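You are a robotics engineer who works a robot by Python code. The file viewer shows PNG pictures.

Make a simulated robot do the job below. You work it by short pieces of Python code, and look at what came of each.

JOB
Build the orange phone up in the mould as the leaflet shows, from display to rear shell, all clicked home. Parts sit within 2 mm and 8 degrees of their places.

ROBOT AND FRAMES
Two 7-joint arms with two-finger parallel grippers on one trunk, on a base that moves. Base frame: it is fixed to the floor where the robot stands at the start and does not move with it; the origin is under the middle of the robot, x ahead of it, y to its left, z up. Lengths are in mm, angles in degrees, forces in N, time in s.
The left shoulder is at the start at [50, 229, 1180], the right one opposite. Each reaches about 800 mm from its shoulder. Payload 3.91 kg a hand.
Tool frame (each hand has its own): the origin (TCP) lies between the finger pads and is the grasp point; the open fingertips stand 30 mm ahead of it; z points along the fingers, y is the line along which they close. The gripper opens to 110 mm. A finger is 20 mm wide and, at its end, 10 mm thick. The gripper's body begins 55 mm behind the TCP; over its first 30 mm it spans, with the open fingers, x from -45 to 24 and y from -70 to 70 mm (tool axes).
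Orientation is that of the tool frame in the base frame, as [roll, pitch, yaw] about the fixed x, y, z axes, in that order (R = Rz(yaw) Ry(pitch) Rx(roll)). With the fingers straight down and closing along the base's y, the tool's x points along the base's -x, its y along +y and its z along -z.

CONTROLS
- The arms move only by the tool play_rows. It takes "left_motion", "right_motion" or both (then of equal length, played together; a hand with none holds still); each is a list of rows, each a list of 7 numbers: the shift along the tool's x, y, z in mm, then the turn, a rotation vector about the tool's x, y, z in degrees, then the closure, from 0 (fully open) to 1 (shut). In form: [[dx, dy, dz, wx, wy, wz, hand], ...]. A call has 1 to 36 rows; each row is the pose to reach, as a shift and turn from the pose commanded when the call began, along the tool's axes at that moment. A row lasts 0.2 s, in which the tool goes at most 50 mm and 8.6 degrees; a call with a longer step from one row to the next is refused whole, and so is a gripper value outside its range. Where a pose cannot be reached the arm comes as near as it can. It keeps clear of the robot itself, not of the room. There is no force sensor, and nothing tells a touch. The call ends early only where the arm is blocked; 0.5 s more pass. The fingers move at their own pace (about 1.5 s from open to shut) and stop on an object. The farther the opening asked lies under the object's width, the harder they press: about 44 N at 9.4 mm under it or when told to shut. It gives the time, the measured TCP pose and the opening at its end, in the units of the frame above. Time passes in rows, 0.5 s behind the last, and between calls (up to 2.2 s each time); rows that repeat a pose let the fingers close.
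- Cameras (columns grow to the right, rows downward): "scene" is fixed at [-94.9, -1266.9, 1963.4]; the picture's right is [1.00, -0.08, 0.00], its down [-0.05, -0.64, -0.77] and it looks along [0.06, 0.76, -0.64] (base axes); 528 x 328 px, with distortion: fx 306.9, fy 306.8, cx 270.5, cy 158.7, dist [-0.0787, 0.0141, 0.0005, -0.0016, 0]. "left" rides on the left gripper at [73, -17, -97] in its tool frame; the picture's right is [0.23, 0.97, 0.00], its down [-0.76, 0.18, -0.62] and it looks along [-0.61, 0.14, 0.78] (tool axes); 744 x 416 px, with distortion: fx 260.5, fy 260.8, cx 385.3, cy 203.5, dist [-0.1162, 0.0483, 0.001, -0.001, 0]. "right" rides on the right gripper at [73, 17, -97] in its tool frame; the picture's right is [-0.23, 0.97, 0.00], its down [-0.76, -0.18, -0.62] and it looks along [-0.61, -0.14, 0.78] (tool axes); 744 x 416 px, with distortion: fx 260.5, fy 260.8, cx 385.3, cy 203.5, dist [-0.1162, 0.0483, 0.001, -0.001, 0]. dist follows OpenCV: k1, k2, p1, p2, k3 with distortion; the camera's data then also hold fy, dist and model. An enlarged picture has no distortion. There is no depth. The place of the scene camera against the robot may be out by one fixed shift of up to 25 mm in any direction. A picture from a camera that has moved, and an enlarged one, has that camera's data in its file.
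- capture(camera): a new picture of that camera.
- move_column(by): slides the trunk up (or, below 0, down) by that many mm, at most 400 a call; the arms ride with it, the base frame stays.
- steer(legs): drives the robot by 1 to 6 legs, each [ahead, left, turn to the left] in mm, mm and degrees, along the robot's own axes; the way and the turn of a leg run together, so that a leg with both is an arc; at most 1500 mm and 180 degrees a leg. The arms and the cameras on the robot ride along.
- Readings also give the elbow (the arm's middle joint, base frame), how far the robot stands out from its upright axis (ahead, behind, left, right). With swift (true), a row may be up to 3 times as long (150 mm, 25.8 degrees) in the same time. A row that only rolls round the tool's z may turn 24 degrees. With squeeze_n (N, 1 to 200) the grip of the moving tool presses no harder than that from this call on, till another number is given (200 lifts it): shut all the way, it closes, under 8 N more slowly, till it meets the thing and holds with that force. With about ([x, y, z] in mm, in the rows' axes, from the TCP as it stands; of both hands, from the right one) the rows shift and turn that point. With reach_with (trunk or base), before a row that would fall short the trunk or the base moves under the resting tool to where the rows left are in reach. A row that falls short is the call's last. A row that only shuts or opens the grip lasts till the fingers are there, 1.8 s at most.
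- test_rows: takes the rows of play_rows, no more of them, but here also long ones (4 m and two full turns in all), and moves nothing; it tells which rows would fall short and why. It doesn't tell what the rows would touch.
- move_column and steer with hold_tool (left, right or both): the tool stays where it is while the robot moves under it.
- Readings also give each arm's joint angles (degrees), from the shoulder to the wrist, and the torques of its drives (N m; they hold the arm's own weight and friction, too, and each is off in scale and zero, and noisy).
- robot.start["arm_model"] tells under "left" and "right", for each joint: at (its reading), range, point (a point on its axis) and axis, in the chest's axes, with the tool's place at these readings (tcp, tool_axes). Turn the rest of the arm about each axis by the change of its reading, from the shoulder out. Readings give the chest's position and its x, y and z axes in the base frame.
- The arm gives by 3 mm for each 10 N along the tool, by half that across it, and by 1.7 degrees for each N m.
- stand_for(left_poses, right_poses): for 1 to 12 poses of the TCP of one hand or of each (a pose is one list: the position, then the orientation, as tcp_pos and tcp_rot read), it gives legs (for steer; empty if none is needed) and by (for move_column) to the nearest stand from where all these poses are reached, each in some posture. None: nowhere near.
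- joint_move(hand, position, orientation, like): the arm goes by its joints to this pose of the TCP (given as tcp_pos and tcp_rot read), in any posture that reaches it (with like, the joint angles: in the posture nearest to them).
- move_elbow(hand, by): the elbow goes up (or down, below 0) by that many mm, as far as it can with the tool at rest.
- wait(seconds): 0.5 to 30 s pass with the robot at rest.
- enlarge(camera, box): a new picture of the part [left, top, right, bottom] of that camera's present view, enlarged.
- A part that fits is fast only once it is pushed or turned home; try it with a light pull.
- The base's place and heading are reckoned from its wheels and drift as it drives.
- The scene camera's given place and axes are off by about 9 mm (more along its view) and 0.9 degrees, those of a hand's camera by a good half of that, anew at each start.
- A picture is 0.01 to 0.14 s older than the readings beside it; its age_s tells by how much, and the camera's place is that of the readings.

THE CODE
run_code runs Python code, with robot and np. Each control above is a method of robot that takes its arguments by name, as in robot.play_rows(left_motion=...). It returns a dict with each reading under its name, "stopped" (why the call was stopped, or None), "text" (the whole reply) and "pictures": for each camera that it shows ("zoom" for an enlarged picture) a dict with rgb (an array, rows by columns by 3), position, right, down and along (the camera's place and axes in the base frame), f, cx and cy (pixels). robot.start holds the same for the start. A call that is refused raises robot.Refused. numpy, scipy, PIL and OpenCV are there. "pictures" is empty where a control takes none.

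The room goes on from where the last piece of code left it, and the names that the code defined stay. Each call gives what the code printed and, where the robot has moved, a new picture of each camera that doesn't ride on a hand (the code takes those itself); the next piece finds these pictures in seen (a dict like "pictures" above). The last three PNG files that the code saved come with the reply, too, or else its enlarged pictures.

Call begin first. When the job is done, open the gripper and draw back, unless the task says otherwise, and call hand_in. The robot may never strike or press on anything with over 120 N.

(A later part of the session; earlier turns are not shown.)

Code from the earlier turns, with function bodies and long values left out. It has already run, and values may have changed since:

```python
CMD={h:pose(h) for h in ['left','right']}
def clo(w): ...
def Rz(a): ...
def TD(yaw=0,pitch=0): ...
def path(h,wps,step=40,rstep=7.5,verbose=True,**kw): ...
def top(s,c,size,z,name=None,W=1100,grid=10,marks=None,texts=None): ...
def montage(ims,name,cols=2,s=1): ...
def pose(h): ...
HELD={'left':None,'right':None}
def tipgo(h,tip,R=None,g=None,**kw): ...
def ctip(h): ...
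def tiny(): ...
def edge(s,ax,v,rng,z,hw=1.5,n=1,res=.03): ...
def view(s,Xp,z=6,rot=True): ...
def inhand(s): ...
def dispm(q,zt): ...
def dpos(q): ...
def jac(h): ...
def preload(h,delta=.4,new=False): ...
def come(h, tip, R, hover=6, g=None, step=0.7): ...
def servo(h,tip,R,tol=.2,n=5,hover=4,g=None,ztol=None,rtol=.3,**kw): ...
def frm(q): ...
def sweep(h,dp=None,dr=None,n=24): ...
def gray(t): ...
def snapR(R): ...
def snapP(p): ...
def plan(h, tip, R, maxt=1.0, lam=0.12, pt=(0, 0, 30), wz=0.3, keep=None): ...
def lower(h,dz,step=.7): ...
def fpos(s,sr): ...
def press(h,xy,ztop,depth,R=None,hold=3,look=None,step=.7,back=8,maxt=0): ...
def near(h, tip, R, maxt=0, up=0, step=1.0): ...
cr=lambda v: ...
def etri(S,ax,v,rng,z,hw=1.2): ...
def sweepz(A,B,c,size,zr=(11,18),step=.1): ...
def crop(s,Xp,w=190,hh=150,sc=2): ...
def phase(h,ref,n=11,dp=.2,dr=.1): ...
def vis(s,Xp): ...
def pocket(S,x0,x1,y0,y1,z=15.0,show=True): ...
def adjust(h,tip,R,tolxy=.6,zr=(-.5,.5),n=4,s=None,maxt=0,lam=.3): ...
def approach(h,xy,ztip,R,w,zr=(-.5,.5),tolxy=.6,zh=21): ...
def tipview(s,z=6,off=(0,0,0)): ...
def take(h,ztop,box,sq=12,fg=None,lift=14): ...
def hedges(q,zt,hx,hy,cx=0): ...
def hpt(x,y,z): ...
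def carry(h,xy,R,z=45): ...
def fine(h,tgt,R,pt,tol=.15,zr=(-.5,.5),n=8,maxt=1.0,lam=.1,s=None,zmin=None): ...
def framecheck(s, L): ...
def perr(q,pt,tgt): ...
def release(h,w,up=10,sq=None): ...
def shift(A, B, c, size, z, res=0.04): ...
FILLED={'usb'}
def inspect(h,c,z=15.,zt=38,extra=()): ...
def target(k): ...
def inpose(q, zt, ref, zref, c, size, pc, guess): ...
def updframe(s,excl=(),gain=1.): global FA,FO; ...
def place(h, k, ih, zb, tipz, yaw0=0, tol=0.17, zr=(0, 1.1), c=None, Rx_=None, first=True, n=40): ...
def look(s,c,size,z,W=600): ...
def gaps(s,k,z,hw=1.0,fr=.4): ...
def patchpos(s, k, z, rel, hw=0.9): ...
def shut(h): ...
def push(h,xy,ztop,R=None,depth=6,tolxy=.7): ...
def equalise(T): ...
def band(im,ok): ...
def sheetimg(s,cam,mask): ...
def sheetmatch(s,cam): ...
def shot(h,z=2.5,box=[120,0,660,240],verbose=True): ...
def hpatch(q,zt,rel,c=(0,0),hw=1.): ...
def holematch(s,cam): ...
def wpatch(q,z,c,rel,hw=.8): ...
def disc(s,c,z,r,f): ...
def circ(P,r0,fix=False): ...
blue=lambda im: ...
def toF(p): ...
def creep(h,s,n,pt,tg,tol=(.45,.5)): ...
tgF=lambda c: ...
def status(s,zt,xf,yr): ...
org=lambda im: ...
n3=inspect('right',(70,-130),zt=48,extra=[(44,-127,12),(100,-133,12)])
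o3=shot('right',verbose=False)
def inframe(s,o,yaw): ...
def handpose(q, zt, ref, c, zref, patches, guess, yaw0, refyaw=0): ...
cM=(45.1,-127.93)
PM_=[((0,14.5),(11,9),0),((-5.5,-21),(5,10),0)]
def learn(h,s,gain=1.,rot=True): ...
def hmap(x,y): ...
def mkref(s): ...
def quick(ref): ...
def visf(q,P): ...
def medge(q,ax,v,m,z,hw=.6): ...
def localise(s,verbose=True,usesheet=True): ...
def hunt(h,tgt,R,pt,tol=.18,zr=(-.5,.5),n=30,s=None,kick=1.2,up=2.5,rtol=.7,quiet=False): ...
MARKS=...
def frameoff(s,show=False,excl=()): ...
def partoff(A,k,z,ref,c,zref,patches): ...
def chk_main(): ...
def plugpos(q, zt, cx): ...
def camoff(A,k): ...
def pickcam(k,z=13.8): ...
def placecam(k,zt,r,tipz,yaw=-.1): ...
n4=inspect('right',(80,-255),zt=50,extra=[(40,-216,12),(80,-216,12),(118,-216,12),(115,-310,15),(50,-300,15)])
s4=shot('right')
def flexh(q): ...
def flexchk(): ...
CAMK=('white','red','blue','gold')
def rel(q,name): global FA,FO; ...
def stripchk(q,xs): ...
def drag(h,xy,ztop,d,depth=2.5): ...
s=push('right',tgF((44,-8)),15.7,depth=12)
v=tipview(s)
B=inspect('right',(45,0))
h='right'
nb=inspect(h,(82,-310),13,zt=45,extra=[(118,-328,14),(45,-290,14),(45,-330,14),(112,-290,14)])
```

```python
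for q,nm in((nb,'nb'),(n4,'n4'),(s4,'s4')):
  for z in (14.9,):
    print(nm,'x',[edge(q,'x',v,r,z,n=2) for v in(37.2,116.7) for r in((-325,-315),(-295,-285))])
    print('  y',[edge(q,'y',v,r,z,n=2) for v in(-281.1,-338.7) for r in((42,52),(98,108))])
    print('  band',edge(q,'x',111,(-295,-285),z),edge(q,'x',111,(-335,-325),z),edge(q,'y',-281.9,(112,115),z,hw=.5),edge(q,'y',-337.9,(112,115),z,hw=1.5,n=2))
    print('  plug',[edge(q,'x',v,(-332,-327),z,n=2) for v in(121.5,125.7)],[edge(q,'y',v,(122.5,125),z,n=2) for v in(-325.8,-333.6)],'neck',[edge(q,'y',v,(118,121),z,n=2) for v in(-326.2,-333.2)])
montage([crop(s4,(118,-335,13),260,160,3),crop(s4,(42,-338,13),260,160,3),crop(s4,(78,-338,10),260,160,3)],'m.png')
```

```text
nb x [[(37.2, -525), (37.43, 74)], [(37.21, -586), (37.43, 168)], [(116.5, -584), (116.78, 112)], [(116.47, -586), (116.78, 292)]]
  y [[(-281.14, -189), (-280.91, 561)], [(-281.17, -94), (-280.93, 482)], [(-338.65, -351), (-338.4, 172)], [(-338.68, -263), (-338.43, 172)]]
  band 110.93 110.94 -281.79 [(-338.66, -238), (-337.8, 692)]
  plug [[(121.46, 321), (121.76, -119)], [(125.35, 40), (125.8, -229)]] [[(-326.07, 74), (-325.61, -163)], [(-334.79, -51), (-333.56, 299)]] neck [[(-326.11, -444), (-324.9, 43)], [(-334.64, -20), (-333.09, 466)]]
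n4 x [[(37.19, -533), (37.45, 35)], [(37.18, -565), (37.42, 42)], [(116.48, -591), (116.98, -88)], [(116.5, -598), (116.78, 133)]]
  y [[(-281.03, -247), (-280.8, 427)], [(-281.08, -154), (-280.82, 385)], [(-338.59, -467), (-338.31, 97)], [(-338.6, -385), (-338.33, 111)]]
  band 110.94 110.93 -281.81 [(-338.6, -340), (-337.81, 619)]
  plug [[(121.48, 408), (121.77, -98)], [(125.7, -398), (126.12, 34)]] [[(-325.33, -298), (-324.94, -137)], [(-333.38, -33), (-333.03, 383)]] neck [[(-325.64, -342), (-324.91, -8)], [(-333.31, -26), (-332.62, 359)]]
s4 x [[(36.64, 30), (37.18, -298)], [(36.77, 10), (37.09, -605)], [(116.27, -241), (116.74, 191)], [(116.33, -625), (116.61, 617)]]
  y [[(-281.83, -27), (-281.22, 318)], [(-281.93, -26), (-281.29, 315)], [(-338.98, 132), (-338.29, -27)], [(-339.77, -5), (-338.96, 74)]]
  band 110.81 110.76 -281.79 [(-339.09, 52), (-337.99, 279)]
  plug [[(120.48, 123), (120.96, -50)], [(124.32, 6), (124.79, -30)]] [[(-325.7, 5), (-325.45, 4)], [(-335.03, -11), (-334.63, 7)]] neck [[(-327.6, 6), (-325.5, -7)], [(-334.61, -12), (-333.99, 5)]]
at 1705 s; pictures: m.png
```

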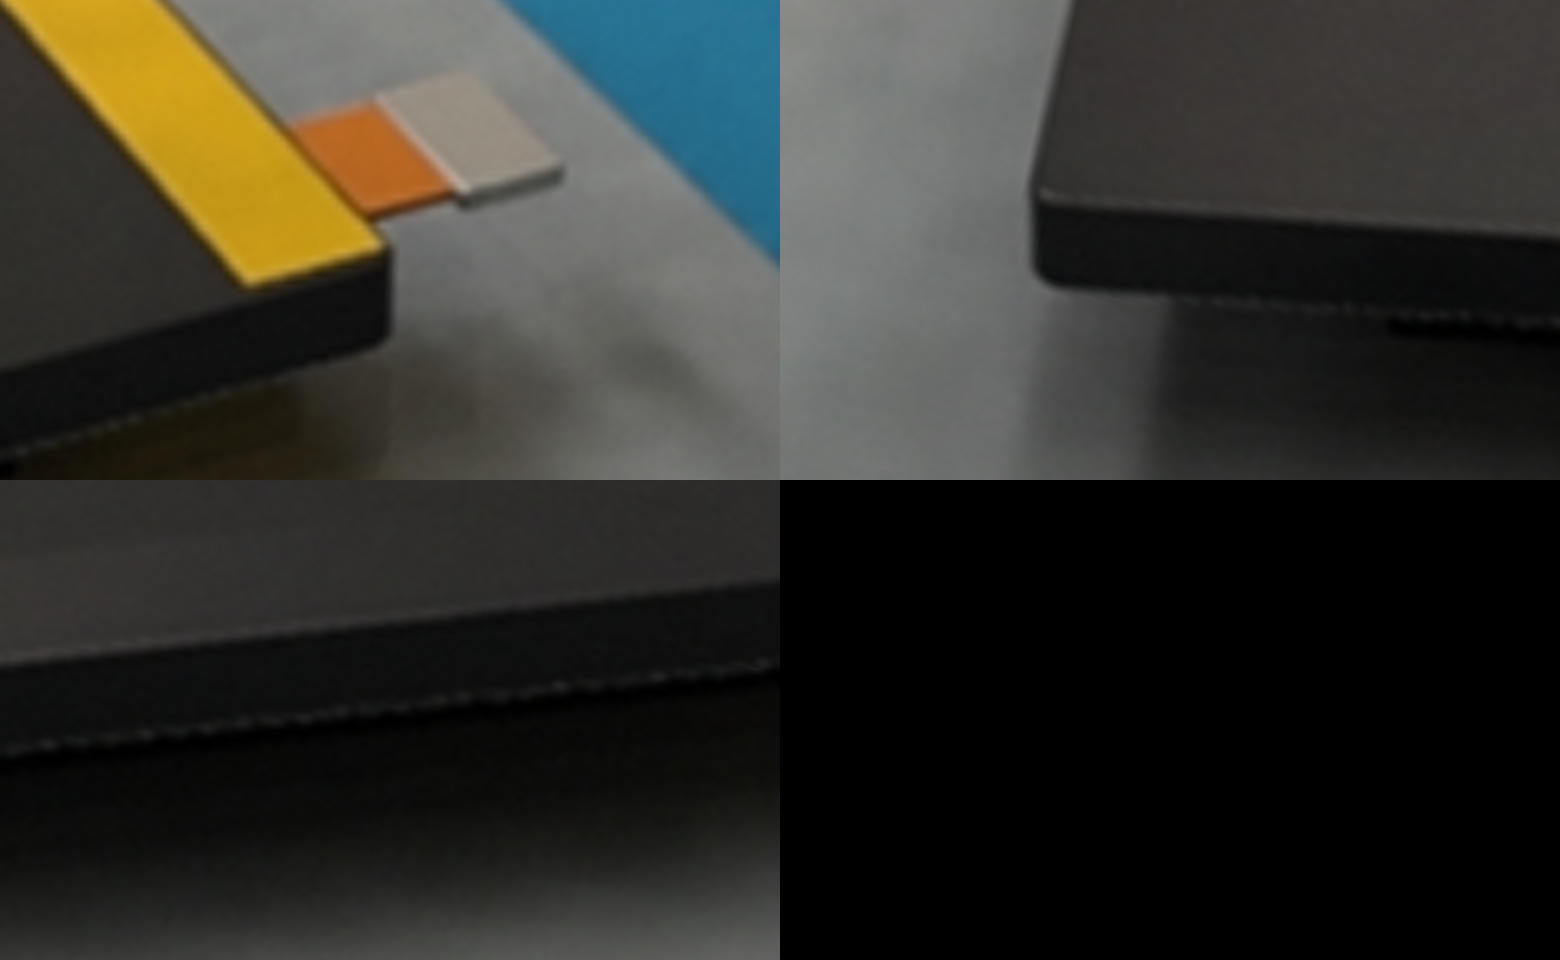

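```python
h='right';cB=np.array([76.99,-309.8])
tipgo(h,(cB[0],cB[1],45),TD(),clo(68),verbose=False)
s=approach(h,cB,12.6,TD(),68,zr=(-.55,.4),tolxy=np.array([.9,.6]),zh=23)
v0=tipview(s)
sg,s,zt=take(h,14.88,(50,29),sq=14,fg=cB)
cx=cB[0]-sg['tip'][0];print('expect x',cx)
def batth(q):
    R=q['tool'][1];view(q,q['tip']+R@[35,0,-2]);view(q,q['tip']+R@[35,22,-2]);view(q,q['tip']+R@[35,-22,-2]);view(q,q['tip']+R@[-35,0,-2]);qq=inhand(q)
    print(' near',[edge(qq,'x',cx-39.8,r,zt,n=2,hw=1.2) for r in((-24,-14),(14,24))],'band',[round(edge(qq,'x',cx+33.94,r,zt,hw=1.2)-33.94,2) for r in((-16,-10),(-4,4),(8,14))])
    print(' y',[edge(qq,'y',v,r,zt,n=2,hw=1) for v in(-28.87,28.87) for r in((-36,-28),(-22,-14))])
batth(sg);batth(s)
montage([v0,tipview(sg),tipview(s),look(inhand(s),(0,0),(110,80),zt)],'m.png')
```

```text
grip right 68.0
 hover [  75.62 -309.06   22.56] 201
 adj [  77.32 -309.7    12.64] err [0.33 0.1  0.04] rot [ 0.16  0.23 -0.15] n 186 sd 0.04 w 68.0
 grip right 57.4
 grasp tip [  77.31 -309.72   12.55] [ 0.21  0.25 -0.14] zt 2.33 w 57.4 57.4
expect x -0.3166427590384586
 near [[(-41.07, -244), (-40.36, -302)], [(-40.42, -325), (-40.19, 261)]] band [-0.17, -0.2, -0.22]
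 y [[(-28.82, -431), (-28.6, 98)], [(-28.82, -442), (-28.58, 66)], [(28.65, -133), (28.85, 644)], [(28.63, -24), (28.85, 511)]]
 near [[(-41.07, -265), (-40.36, -324)], [(-40.42, -310), (-40.19, 247)]] band [-0.17, -0.2, -0.22]
 y [[(-28.82, -462), (-28.6, 105)], [(-28.82, -638), (-28.59, 70)], [(28.65, -123), (28.85, 612)], [(28.63, -17), (28.85, 556)]]
at 1715 s; pictures: scene, m.png
```

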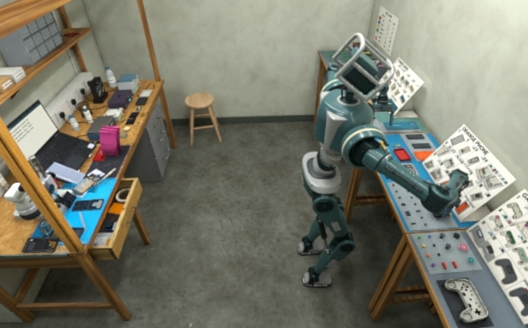

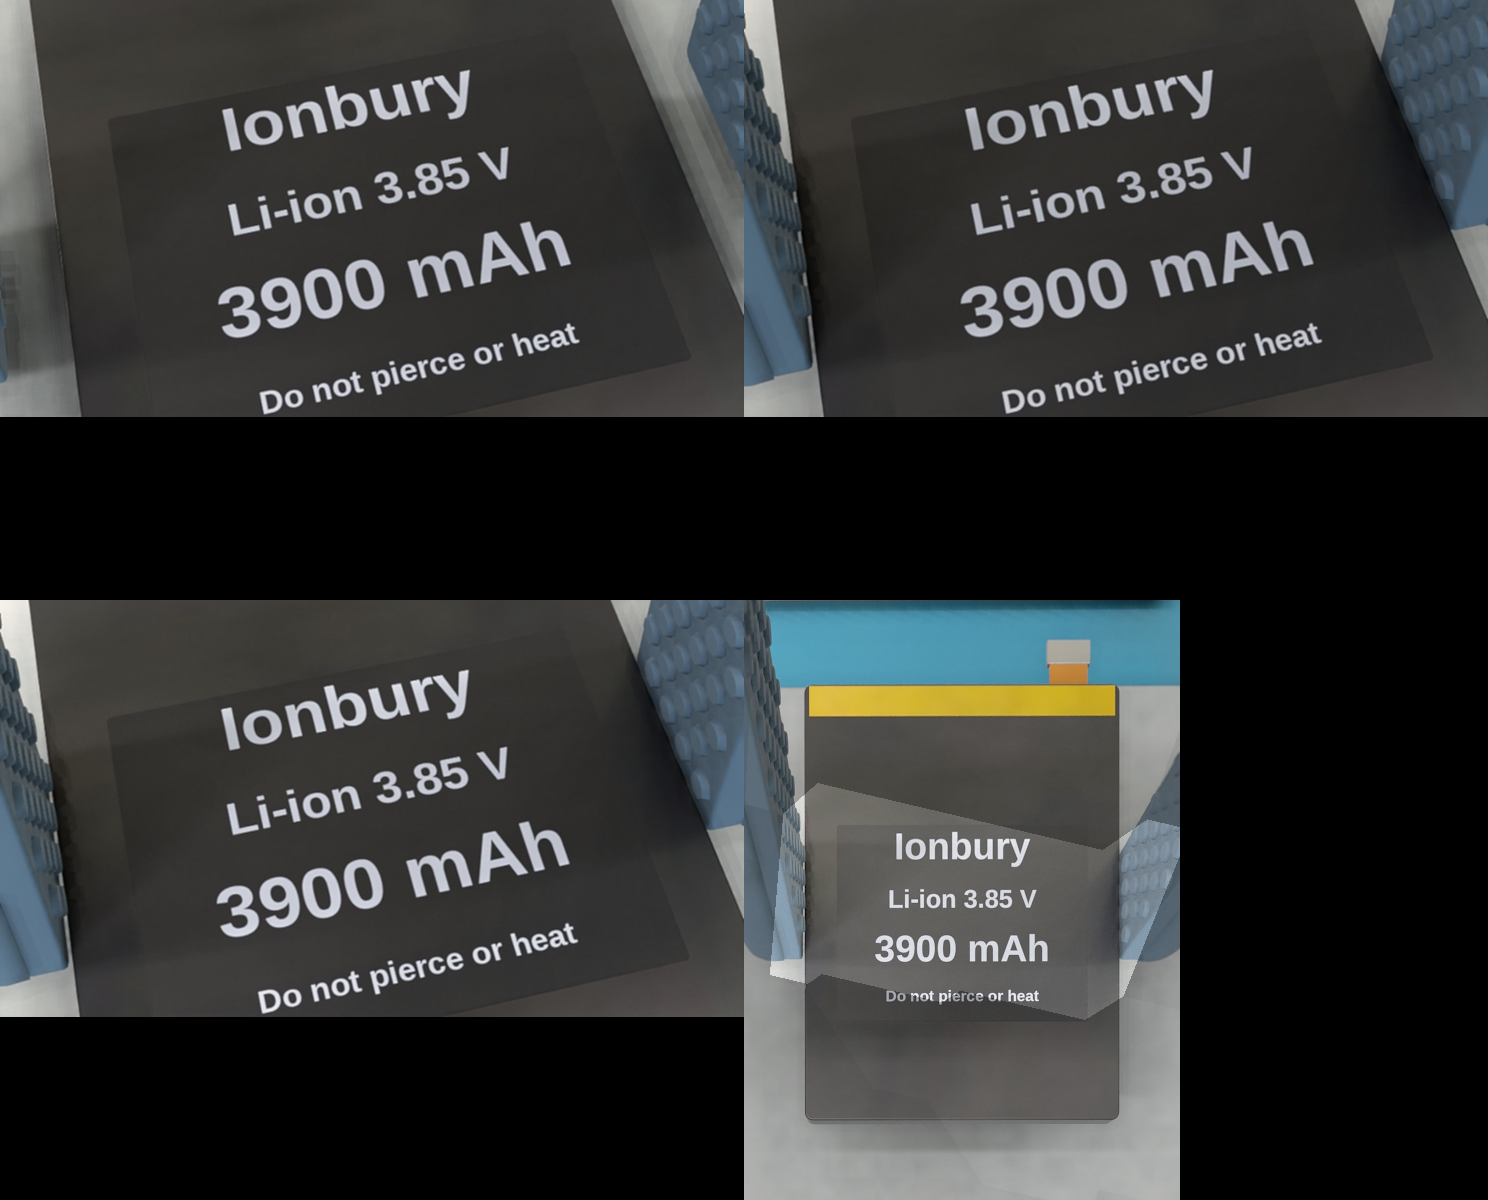

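```python
FILLED.add('batt');HELD['right']=((-50,43),(-32,32),(25,33))
tipgo(h,np.r_[ctip(h)[:2],50],verbose=False)
s=place('right','batt',(-.32,0,.05),-1.55,19.1,tol=.17,zr=(0,1.1))
frameoff(s,show=True);batth(s)
montage([view(s,(-50,25,16)),view(s,(-50,-22,16)),view(s,(38,-15,16)),look(s,(-8,0),(150,90),15.)],'m.png')
```

```text
hover [-7.27  2.2  24.14] 84
 frameoff [-0.4   0.45  0.07] n x,y 5 11 mad 0.04
 hunt 3 tip [-8.    2.58 19.47] err [0.08 0.13 0.37] rot [-0.17  0.06  0.02] n 77 sd 0.03 w 57.4 GOOD
 frameoff [-0.4   0.4   0.03] n x,y 4 4 mad 0.01
 against frame [0.08 0.18 0.37]
 frameoff [-0.4   0.4   0.03] n x,y 4 4 mad 0.02
spk#0:-0.01 spk#1:0.01 spk#2:-0.02 spk#3:0.01 jack#0:-0.03 jack#1:0.02 jack#2:-0.01 jack#3:0.03
 near [[(-41.07, -137), (-40.36, -335)], [(-40.42, -278), (-40.18, 305)]] band [-0.17, -0.2, -0.22]
 y [[(-29.79, 203), (-28.83, -294)], [(-29.54, -100), (-28.79, -131)], [(28.66, -110), (28.84, 223)], [(28.83, 175), (29.02, -36)]]
at 1728 s; pictures: scene, m.png
```

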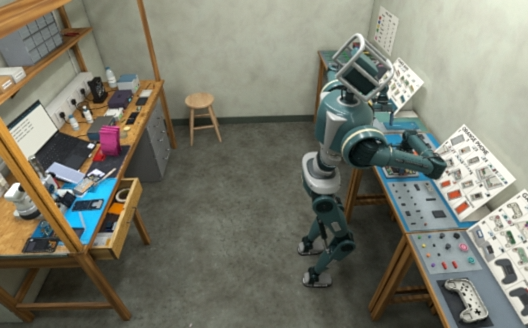

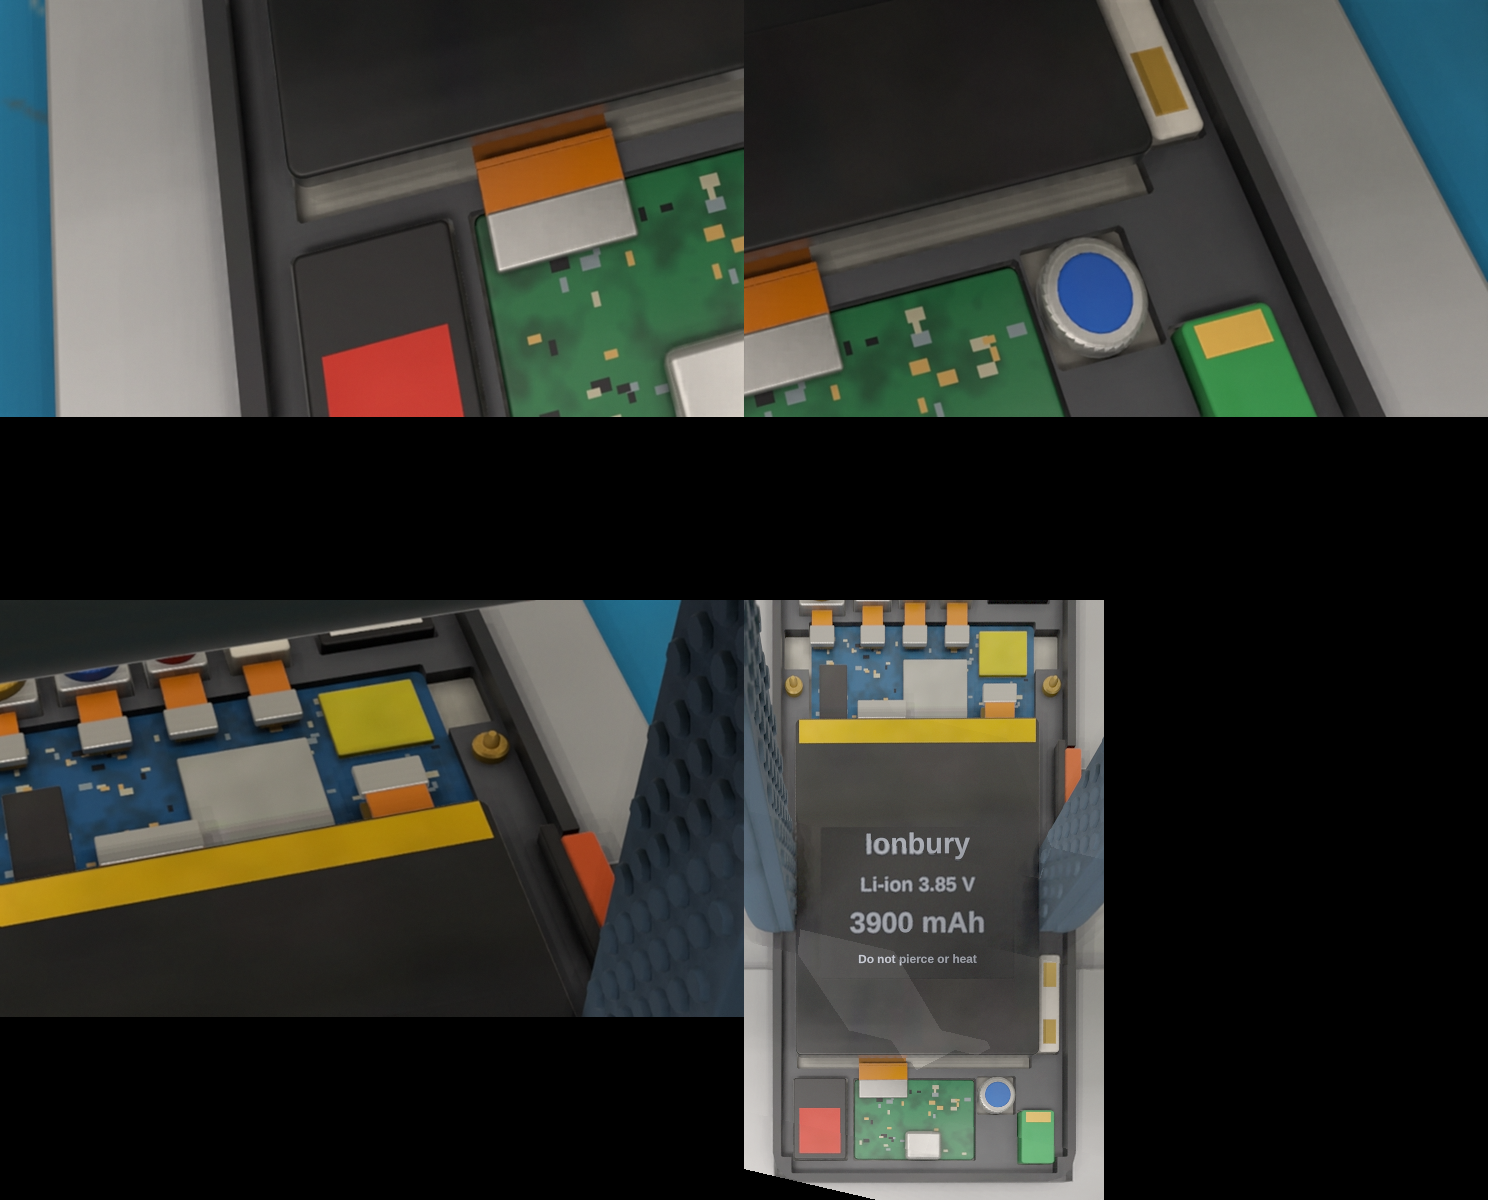

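```python
s,v=release('right',63)
v2=view(s,(-50,-22,16))
lower('right',-10,2)
def battchk():
    q=inspect('right',(25,2),17.85,extra=[(32,22,17),(35,-18,17)]);updframe(q);c=target('batt')
    cy=tgF((28.7,2))[1]
    print('band x',[round(edge(q,'x',c[0]+33.94,(cy+a,cy+a+8),17.85,hw=1.2)-c[0]-33.94,2) for a in(-24,-4,16)],'band y',[round(edge(q,'y',cy+v_,(c[0]+35,c[0]+38),17.85,hw=.7)-cy-v_,2) for v_ in(-28.0,28.01)])
    q2=inspect('right',(-42,2),17.85,extra=[(-45,25,17),(-45,-22,17)]);updframe(q2);c=target('batt');cy=tgF((-42,2))[1]
    print('near x',[edge(q2,'x',c[0]-39.8,(cy+a,cy+a+8),17.85,hw=1.,n=2) for a in(-24,16)],c[0]-39.8,'y',[[(round(a-cy-v_,2),b) for a,b in edge(q2,'y',cy+v_,(-45,-38),17.85,hw=.9,n=3)] for v_ in(-28.87,28.87)])
    return q,q2
qa,qb=battchk()
montage([v,v2,view(qa,(32,-5,17)),view(qb,(-45,0,17))],'m.png')
```

```text
released tip [-8.03  2.61 19.48] w 63.3
 frameoff [-0.4   0.31  0.01] n x,y 11 12 mad 0.08
band x [np.float64(0.2), np.float64(0.19), np.float64(0.18)] band y [np.float64(0.28), np.float64(0.29)]
 frameoff [-0.33  0.48  0.04] n x,y 4 4 mad 0.01
near x [[(-48.17, -537), (-47.93, 133)], [(-48.2, -718), (-47.97, 271)]] -48.13143598610134 y [[(np.float64(-0.36), -27), (np.float64(0.14), -181), (np.float64(0.38), 219)], [(np.float64(-0.01), -274), (np.float64(0.22), 298), (np.float64(0.6), 10)]]
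at 1733 s; pictures: scene, m.png
```

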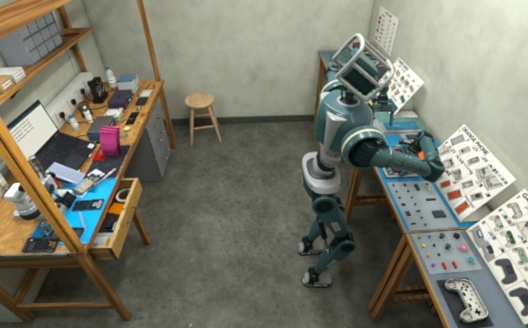

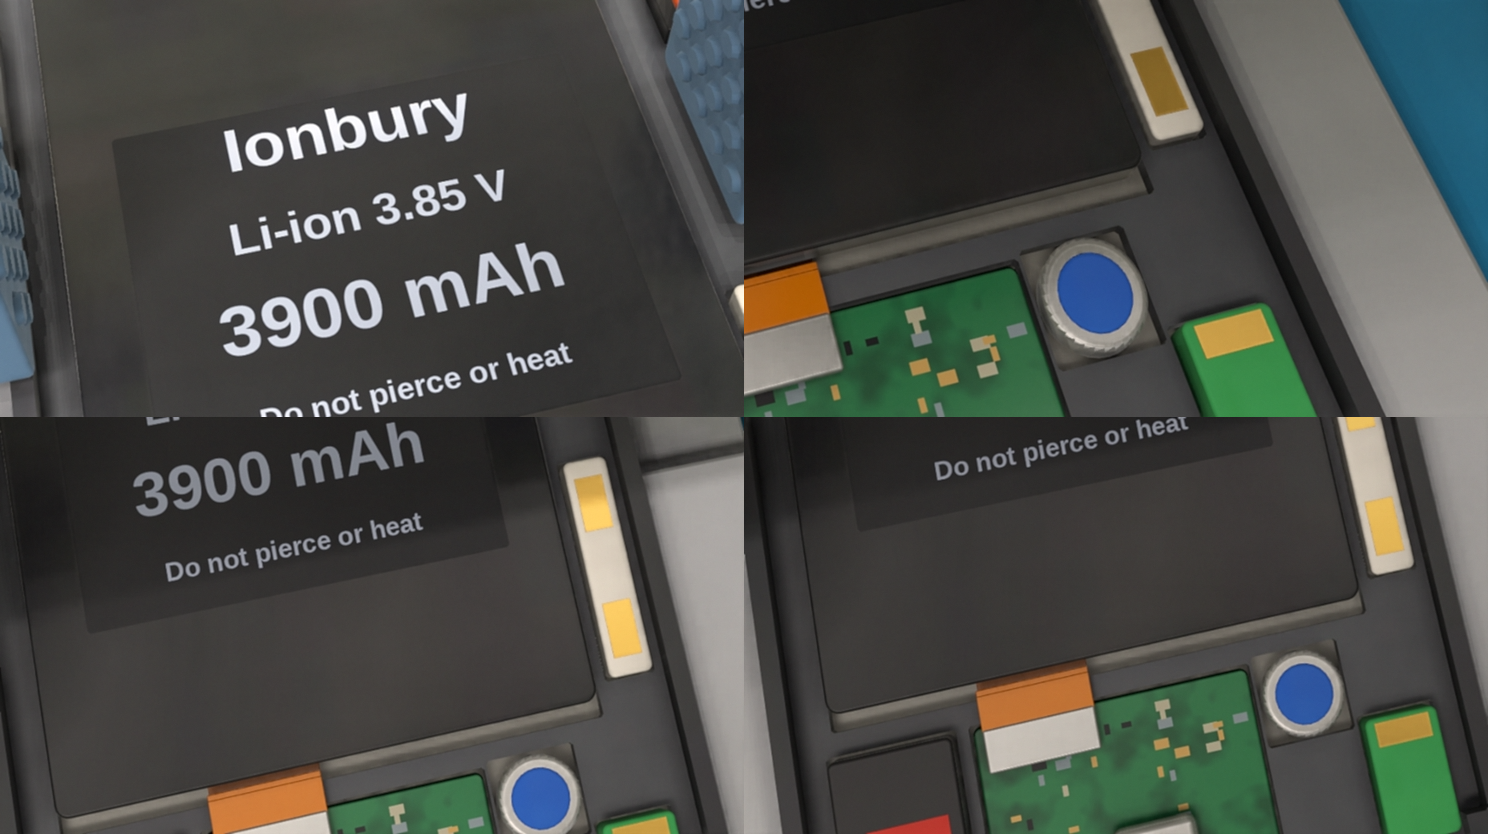

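```python
s=push('right',target('batt'),17.85,depth=6);v=tipview(s)
def battchk():
    q=inspect('right',(35,2),17.85,extra=[(32,22,17),(35,-18,17),(65,10,17),(65,-20,17)]);updframe(q);c=target('batt');va=view(q,(35,-5,17))
    cy=tgF((28.7,2))[1]
    print('band x',[round(edge(q,'x',c[0]+33.94,(cy+a,cy+a+8),17.85,hw=1.2)-c[0]-33.94,2) for a in(-24,-4,16)],'band y',[round(edge(q,'y',cy+v_,(c[0]+35,c[0]+38),17.85,hw=.7)-cy-v_,2) for v_ in(-28.0,28.01)])
    q2=inspect('right',(-42,2),17.85,extra=[(-50,25,17),(-50,-22,17)]);updframe(q2);c=target('batt');cy=tgF((-42,2))[1];vb=view(q2,(-45,0,17))
    print('near x',[edge(q2,'x',c[0]-39.8,(cy+a,cy+a+8),17.85,hw=1.,n=2) for a in(-24,16)],c[0]-39.8,'y',[[(round(a-cy-v_,2),b) for a,b in edge(q2,'y',cy+v_,(-45,-38),17.85,hw=.9,n=3)] for v_ in(-28.87,28.87)])
    return q,q2,va,vb
qa,qb,va,vb=battchk()
montage([v,va,vb],'m.png')
```

```text
pressed: read err [-0.61  0.49  5.4 ] tq [8.18, -0.34, 3.29, 0.18, -0.22, 0.48, -0.02]
 tip [-8.6   2.33 17.71] give [-0.23 -0.17  5.55]
 frameoff [0.02 0.37 0.04] n x,y 10 10 mad 0.02
band x [np.float64(0.11), np.float64(0.11), np.float64(0.09)] band y [np.float64(0.05), np.float64(0.03)]
 frameoff [0.09 0.45 0.01] n x,y 4 4 mad 0.01
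near x [[(-47.85, -595), (-47.62, 146)], [(-47.92, -631), (-47.69, 244)]] -47.713564638074445 y [[(np.float64(-0.45), -28), (np.float64(-0.04), -167), (np.float64(0.19), 227)], [(np.float64(-0.47), 7), (np.float64(-0.2), -235), (np.float64(0.03), 261)]]
at 1751 s; pictures: scene, m.png
```

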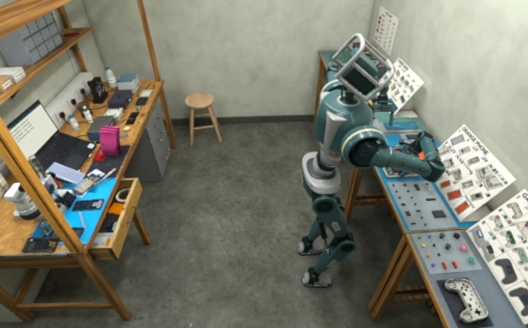

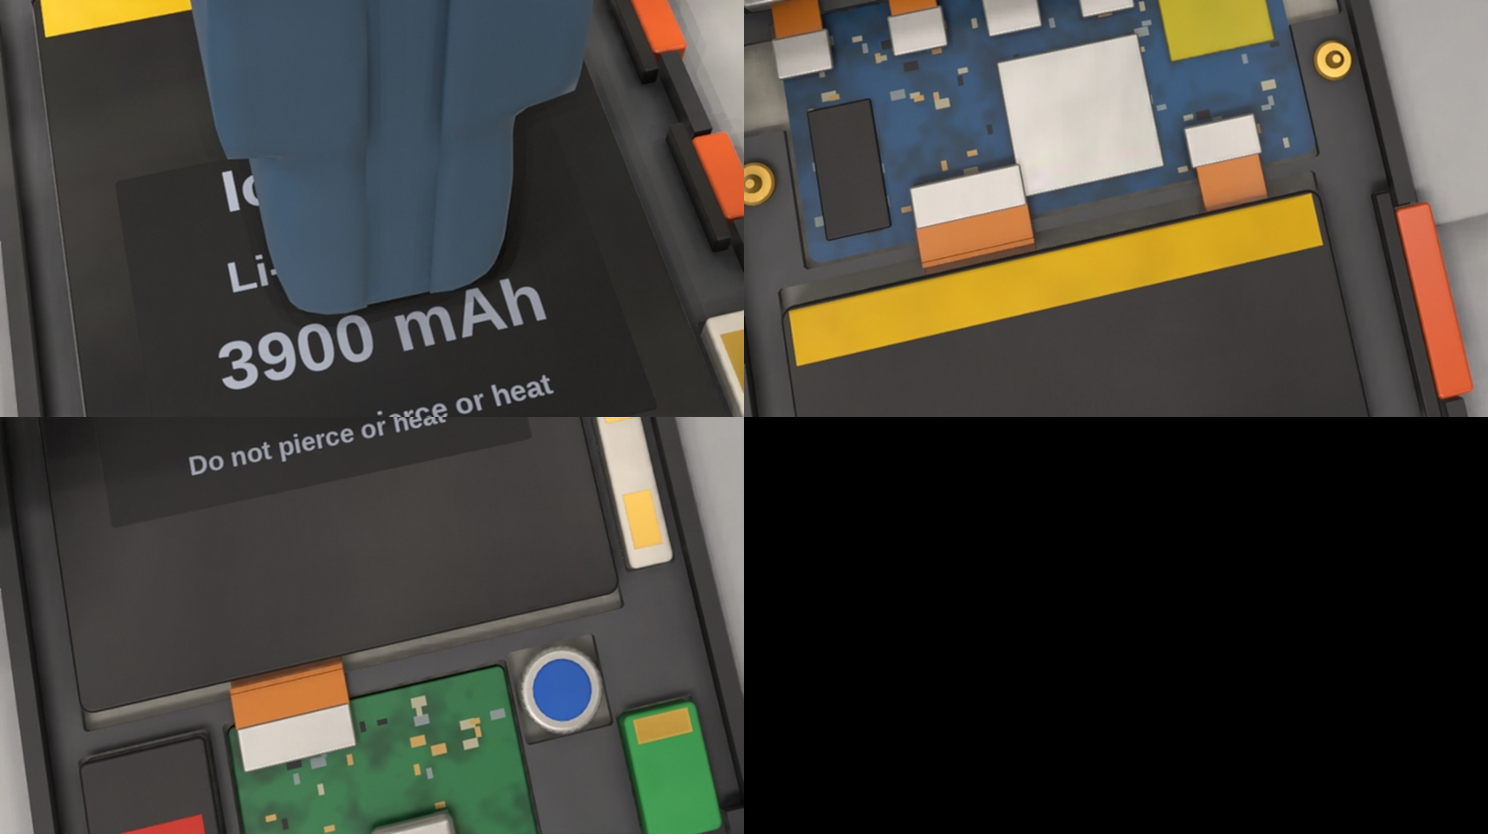

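```python
s=drag('right',target('batt'),17.9,[3,-1.5])
qa,qb,va,vb=battchk()
h='right'
tipgo(h,np.r_[ctip(h)[:2],50],verbose=False)
ns=inspect(h,(104,-132),12,zt=40,extra=[(104,-108,12),(104,-156,12)])
print(ns['n'],ns['sd'],ns['tip'],ns['cam'][0],n3['cam'][0],o3['cam'][0])
top(ns,(105,-132),(50,85),11.9,'m.png',W=1400,grid=5)
```

```text
dragged: read err [-3.91  1.88  2.3 ]
 tip [-7.84  2.11 17.79]
 frameoff [0.38 0.36 0.04] n x,y 10 10 mad 0.02
band x [np.float64(0.13), np.float64(0.11), np.float64(0.1)] band y [np.float64(0.05), np.float64(0.03)]
 frameoff [0.47 0.46 0.04] n x,y 4 4 mad 0.01
near x [[(-47.46, -564), (-47.23, 141)], [(-47.54, -711), (-47.31, 273)]] -47.330244556197 y [[(np.float64(-0.44), -28), (np.float64(-0.05), -164), (np.float64(0.19), 230)], [(np.float64(-0.21), -271), (np.float64(0.02), 293), (np.float64(0.39), 8)]]
119 [0.03 0.04 0.05] [ 113.87 -148.58   42.2 ] [ 104.2  -132.94  187.48] [  73.54 -128.28  195.05] [ -46.95 -105.36  154.82]
at 1770 s; pictures: scene, m.png
```

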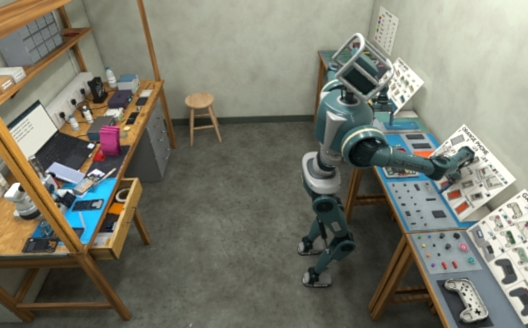

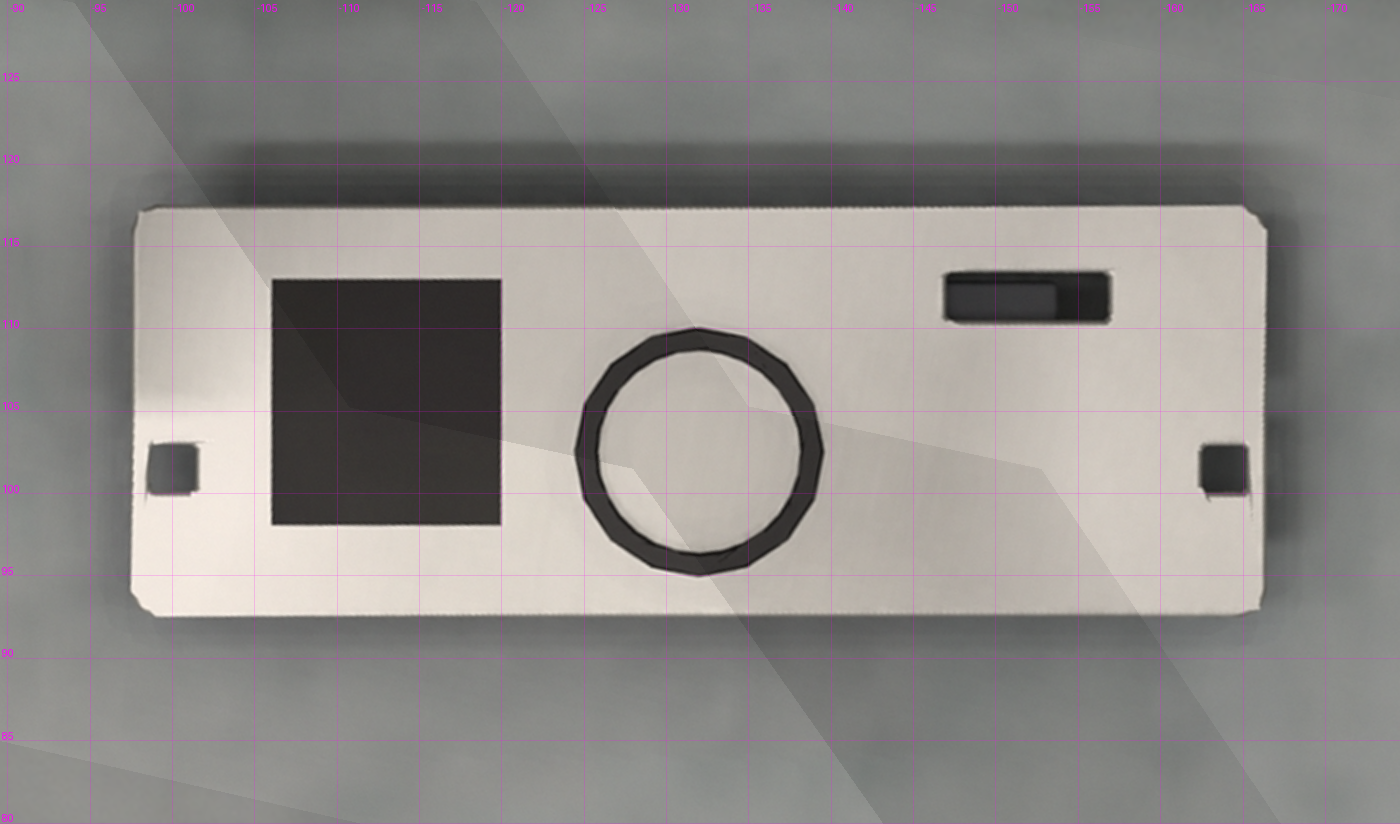

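```python
for nm,c,sz in(('black',(105.5,-113),(18,17)),('ring',(102.5,-132),(18,18)),('hole',(101.4,-100.1),(6,6))):
    print(nm,sweepz(ns,o3,c,sz,(10.5,14.5),.05),sweepz(ns,n3,c,sz,(10.5,14.5),.05))
z=11.9
print('x',[edge(ns,'x',v,r,z,n=2,hw=.8) for v in(92.55,117.3) for r in((-110,-102),(-162,-154))])
print('y',[edge(ns,'y',v,r,z,n=2,hw=.8) for v in(-97.6,-166.35) for r in((95,99),(110,114))])
for yc in(-100.05,-163.85):
    print('hole',[edge(ns,'x',101.45+v,(yc-.7,yc+.7),z,n=2,hw=.8) for v in(-1.55,1.55)],[edge(ns,'y',yc+v,(100.8,102.1),z,n=2,hw=.8) for v in(-1.55,1.55)])
print('black',[edge(ns,'x',v,r,z,hw=.8) for v in(98,113) for r in((-110,-107),(-119,-116))],[edge(ns,'y',v,r,z,hw=.8) for v in(-106,-120) for r in((99,102),(109,112))])
pins=[]
for sg_ in(1,-1):
    cp=(45,32*sg_);q=B
    u=frameoff(B);cw=Rz(u[2])[:2,:2]@np.array(cp)+u[:2]
    pins.append(look(B,cw,(8,8),16.3,W=400));pins.append(look(B,cw,(8,8),18,W=400))
print(B['cam'][0])
montage([crop(o3,(102,-104,12),200,130,4),crop(o3,(102,-132,12),200,130,4),np.hstack(pins[:2]),np.hstack(pins[2:])],'m.png')
```

```text
black (np.float64(11.75), np.float64(0.98)) (np.float64(11.5), np.float64(0.97))
ring (np.float64(11.95), np.float64(0.87)) (np.float64(12.1), np.float64(0.77))
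hole (np.float64(11.65), np.float64(0.87)) (np.float64(11.3), np.float64(0.91))
x [[(92.31, -42), (92.59, 920)], [(92.36, -15), (92.68, 491)], [(117.05, 29), (117.34, -639)], [(117.18, 47), (117.48, -843)]]
y [[(-97.5, -915), (-97.21, 53)], [(-97.95, 89), (-97.66, -570)], [(-166.2, 727), (-165.88, -37)], [(-166.37, 848), (-166.06, -49)]]
hole [[(99.58, 31), (99.89, -864)], [(103.1, 884), (103.57, 29)]] [[(-101.91, 29), (-101.57, -847)], [(-98.4, 895), (-97.83, 66)]]
hole [[(99.56, 34), (99.84, -759)], [(102.68, -22), (103.0, 712)]] [[(-166.14, 506), (-165.38, -699)], [(-162.29, 735), (-161.95, -25)]]
black [98.1, 98.1, 113.05, 113.05] [-105.98, -105.99, -119.93, -119.95]
 frameoff [-0.36  0.38  0.  ] n x,y 10 10 mad 0.02
 frameoff [-0.36  0.38  0.  ] n x,y 10 10 mad 0.02
[ 46.12  -1.64 183.67]
at 1770 s; pictures: m.png
```

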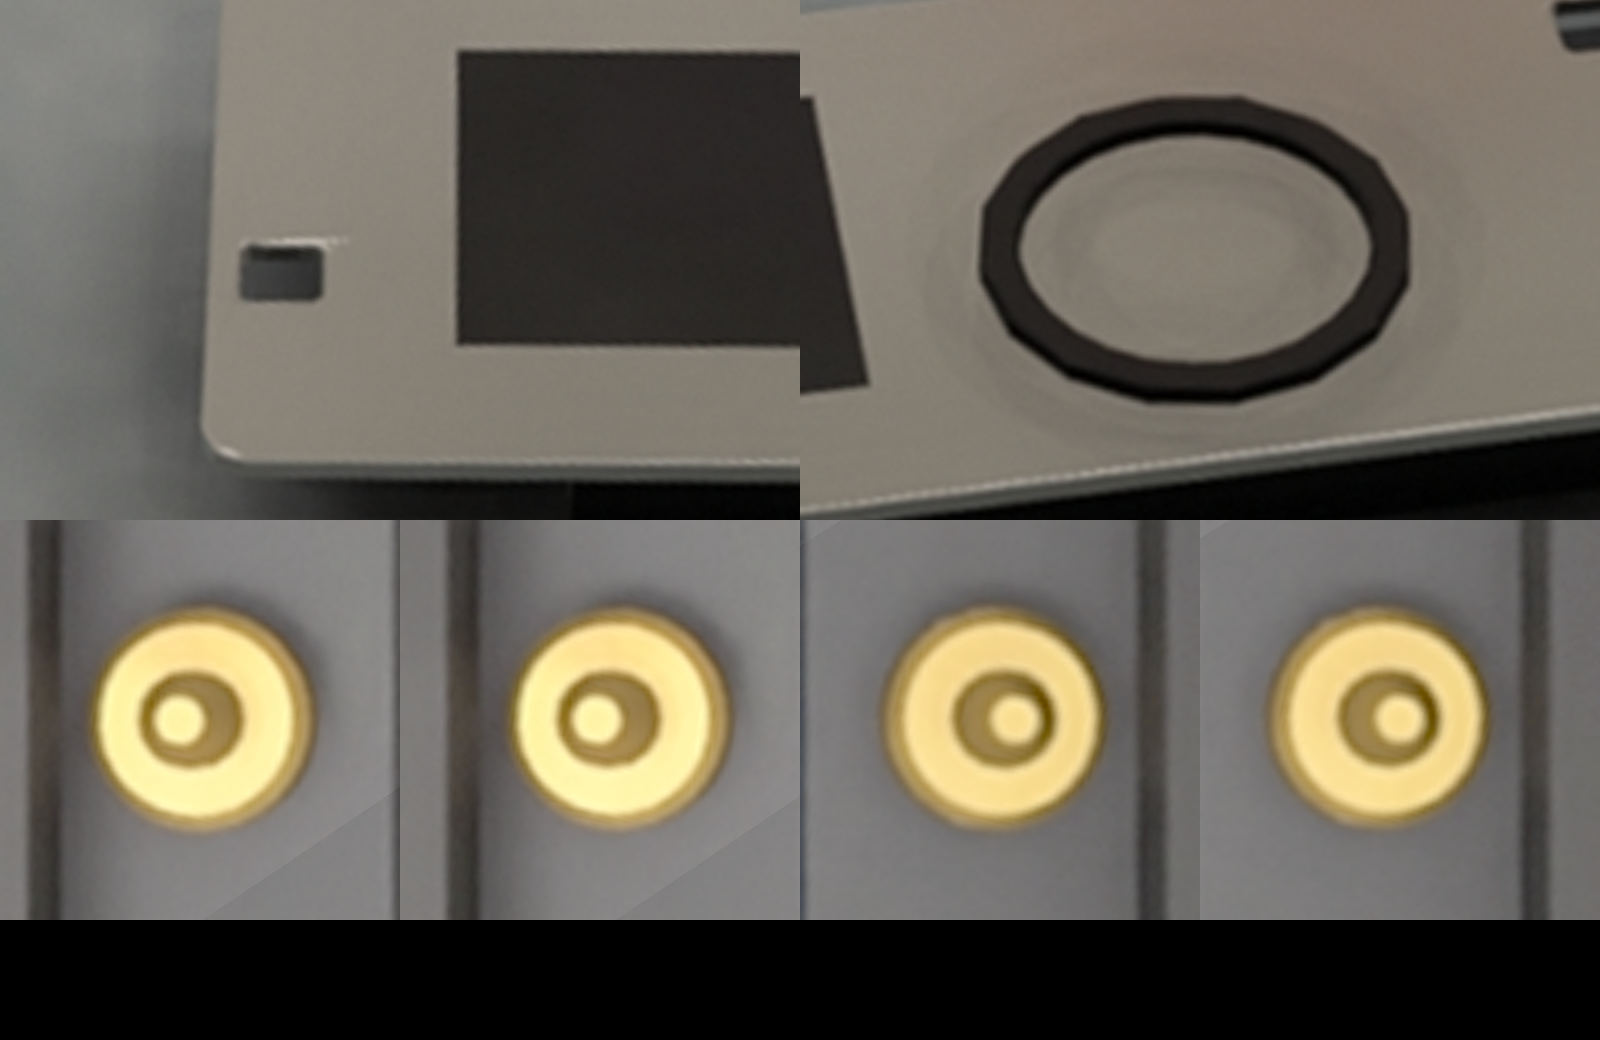

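```python
h='right';cS=np.array([105.0,-131.93])
tipgo(h,(cS[0],cS[1],45),TD(),clo(78),verbose=False)
s=approach(h,cS,9.8,TD(),78,zr=(-.55,.45),tolxy=np.array([.9,.5]),zh=22)
v0=view(s,(100,-105,11.5))
sg,s,zt=take(h,11.7,(13,34.5),sq=10,fg=cS)
cx=cS[0]-sg['tip'][0];print('expect x',cx)
def shh(q):
    R=q['tool'][1];a=view(q,q['tip']+R@[0,22,-2]);b=view(q,q['tip']+R@[0,-22,-2]);qq=inhand(q)
    print(' black x',[round(edge(qq,'x',cx+v,r,zt,hw=1.2)-v,2) for v in(-6.9,8.05) for r in((13,16),(21,24))],'y',[round(edge(qq,'y',v,r,zt,hw=1)-v,2) for v in(25.96,11.99) for r in((-6,-3),(4,7))])
    for yc in(31.96,-31.94): print(' hole',[round(edge(qq,'x',cx-3.54+v,(yc-.7,yc+.7),zt,hw=.8)+3.54-v,2) for v in(-1.6,1.6)],[round(edge(qq,'y',yc+v,(cx-4.2,cx-2.8),zt,hw=.6)-yc-v,2) for v in(-1.57,1.57)])
    print(' near',[round(edge(qq,'x',cx-12.37,r,zt,hw=.8)+12.37,2) for r in((22,30),(-30,-22))],'far',[round(edge(qq,'x',cx+12.4,r,zt,hw=.8)-12.4,2) for r in((18,24),(-30,-22))])
    return a,b
shh(sg);a,b=shh(s)
montage([v0,a,b,look(inhand(s),(0,0),(45,85),zt,W=740)],'m.png')
```

```text
grip right 78.0
 hover [ 103.8  -132.85   22.84] 89
 adj [ 105.01 -132.09    9.24] err [ 0.01 -0.16 -0.56] rot [ 0.05 -0.02 -0.  ] n 68 sd 0.05 w 77.6
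 adj [ 105.05 -132.09   10.46] err [ 0.05 -0.16  0.66] rot [ 0.05 -0.02 -0.  ] n 74 sd 0.05 w 77.6
 adj [ 105.1  -132.2     9.38] err [ 0.1  -0.27 -0.42] rot [ 0.05 -0.04 -0.01] n 69 sd 0.05 w 77.6
 grip right 68.6
 grasp tip [ 105.08 -132.02    9.34] [ 0.03 -0.02 -0.4 ] zt 2.36 w 68.6 68.6
expect x -0.0765006196126592
 black x [-0.15, -0.21, -0.06, -0.14] y [0.0, 0.04, -0.02, 0.02]
 hole [-0.01, -0.78] [0.14, -0.07]
 hole [0.26, -0.3] [0.24, -0.3]
 near [-0.68, -0.33] far [0.04, 0.36]
 black x [-0.15, -0.21, -0.06, -0.14] y [0.0, 0.04, -0.02, 0.02]
 hole [-0.01, -0.78] [0.14, -0.07]
 hole [0.25, -0.3] [0.24, -0.31]
 near [-0.68, -0.33] far [0.04, 0.36]
at 1781 s; pictures: scene, m.png
```

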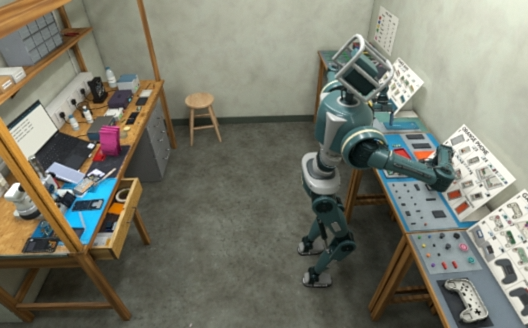

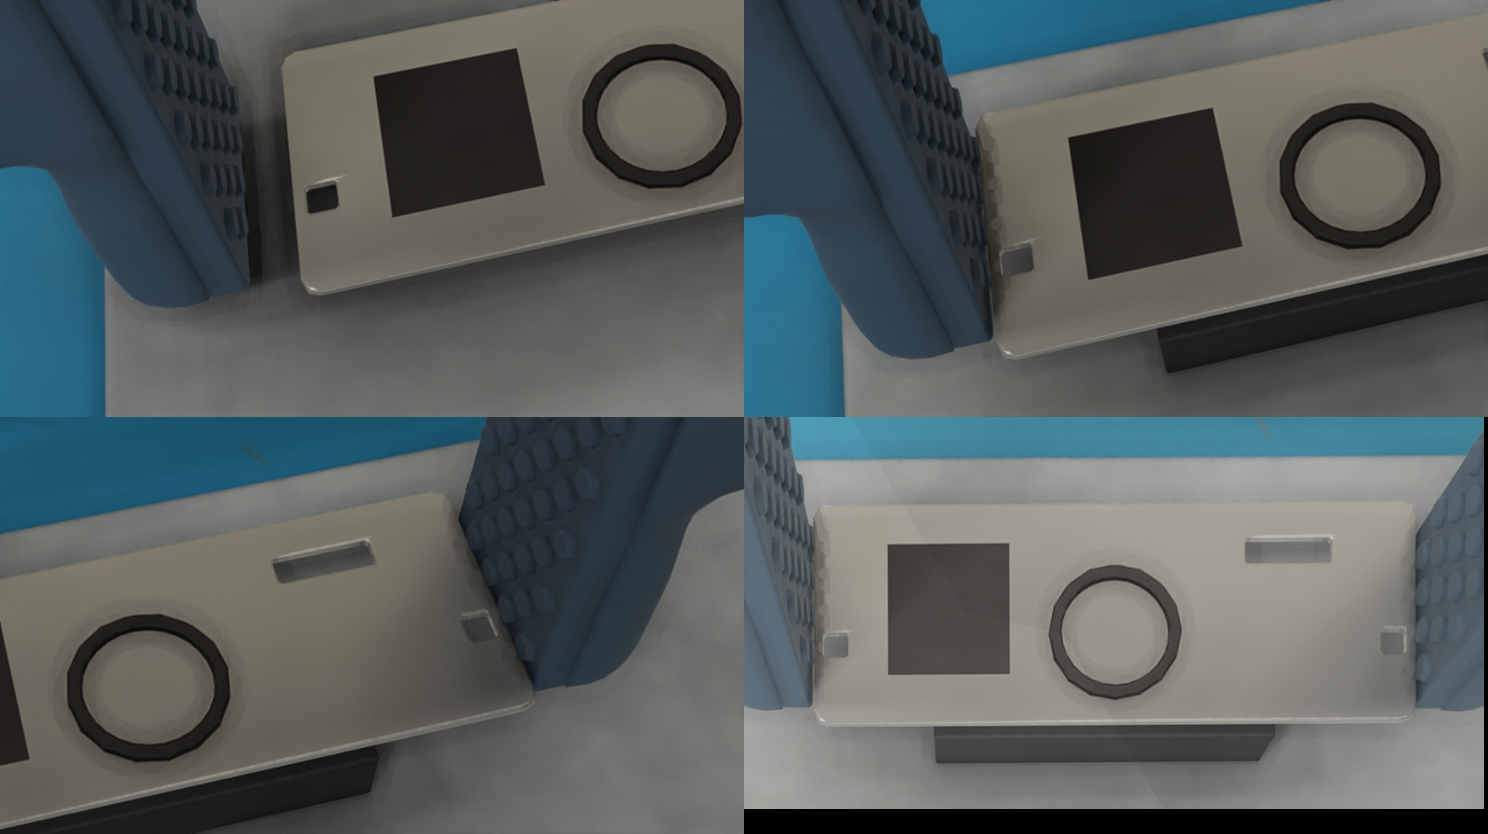

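```python
MARKS['batt']=[((28.5,2),(-2.45,None,-27.96,28.04),17.85)]
frameoff(qa,show=True)
MARKS_CAM={k:MARKS.pop(k) for k in CAMK}
tipgo(h,np.r_[ctip(h)[:2],45],verbose=False)
s=place('right',None,(-.08,0,.32),1.7,18.75,tol=.17,zr=(0,1.),c=(48.5,0))
frameoff(s,show=True);a,b=shh(s)
montage([a,b,look(s,(48.5,0),(45,85),16.4,W=740)],'m.png')
```

```text
frameoff [0.38 0.35 0.05] n x,y 11 12 mad 0.02
ear#0:0.01 ear#1:0.02 ear#2:0.01 ear#3:0.01 white#0:-0.03 white#1:-0.01 white#2:0.02 white#3:0.13 red#0:-0.03 red#1:0.00 red#2:-0.02 red#3:0.08 blue#0:-0.01 blue#1:0.01 blue#2:-0.05 blue#3:0.03 gold#0:0.00 gold#1:0.04 gold#2:-0.05 gold#3:-0.05 batt#0:0.00 batt#2:-0.01 batt#3:0.00
 hover [48.89  2.15 23.29] 48
 frameoff [0.22 0.31 0.04] n x,y 1 2 mad 0.02
 hunt 7 tip [48.68  0.34 19.31] err [-0.12 -0.01  0.56] rot [0.05 0.04 0.04] n 49 sd 0.04 w 68.6 GOOD
 frameoff [0.24 0.31 0.1 ] n x,y 2 2 mad 0.03
 against frame [-0.13 -0.06  0.56]
 frameoff [0.23 0.3  0.14] n x,y 2 2 mad 0.02
ear#1:0.01 batt#0:-0.01 batt#2:-0.04 batt#3:0.03
 black x [-0.15, -0.2, -0.08, -0.14] y [0.0, 0.04, -0.02, 0.03]
 hole [0.01, -0.78] [0.16, -0.26]
 hole [0.46, -0.33] [0.25, -0.36]
 near [-0.69, -0.34] far [0.3, 0.38]
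at 1799 s; pictures: scene, m.png
```

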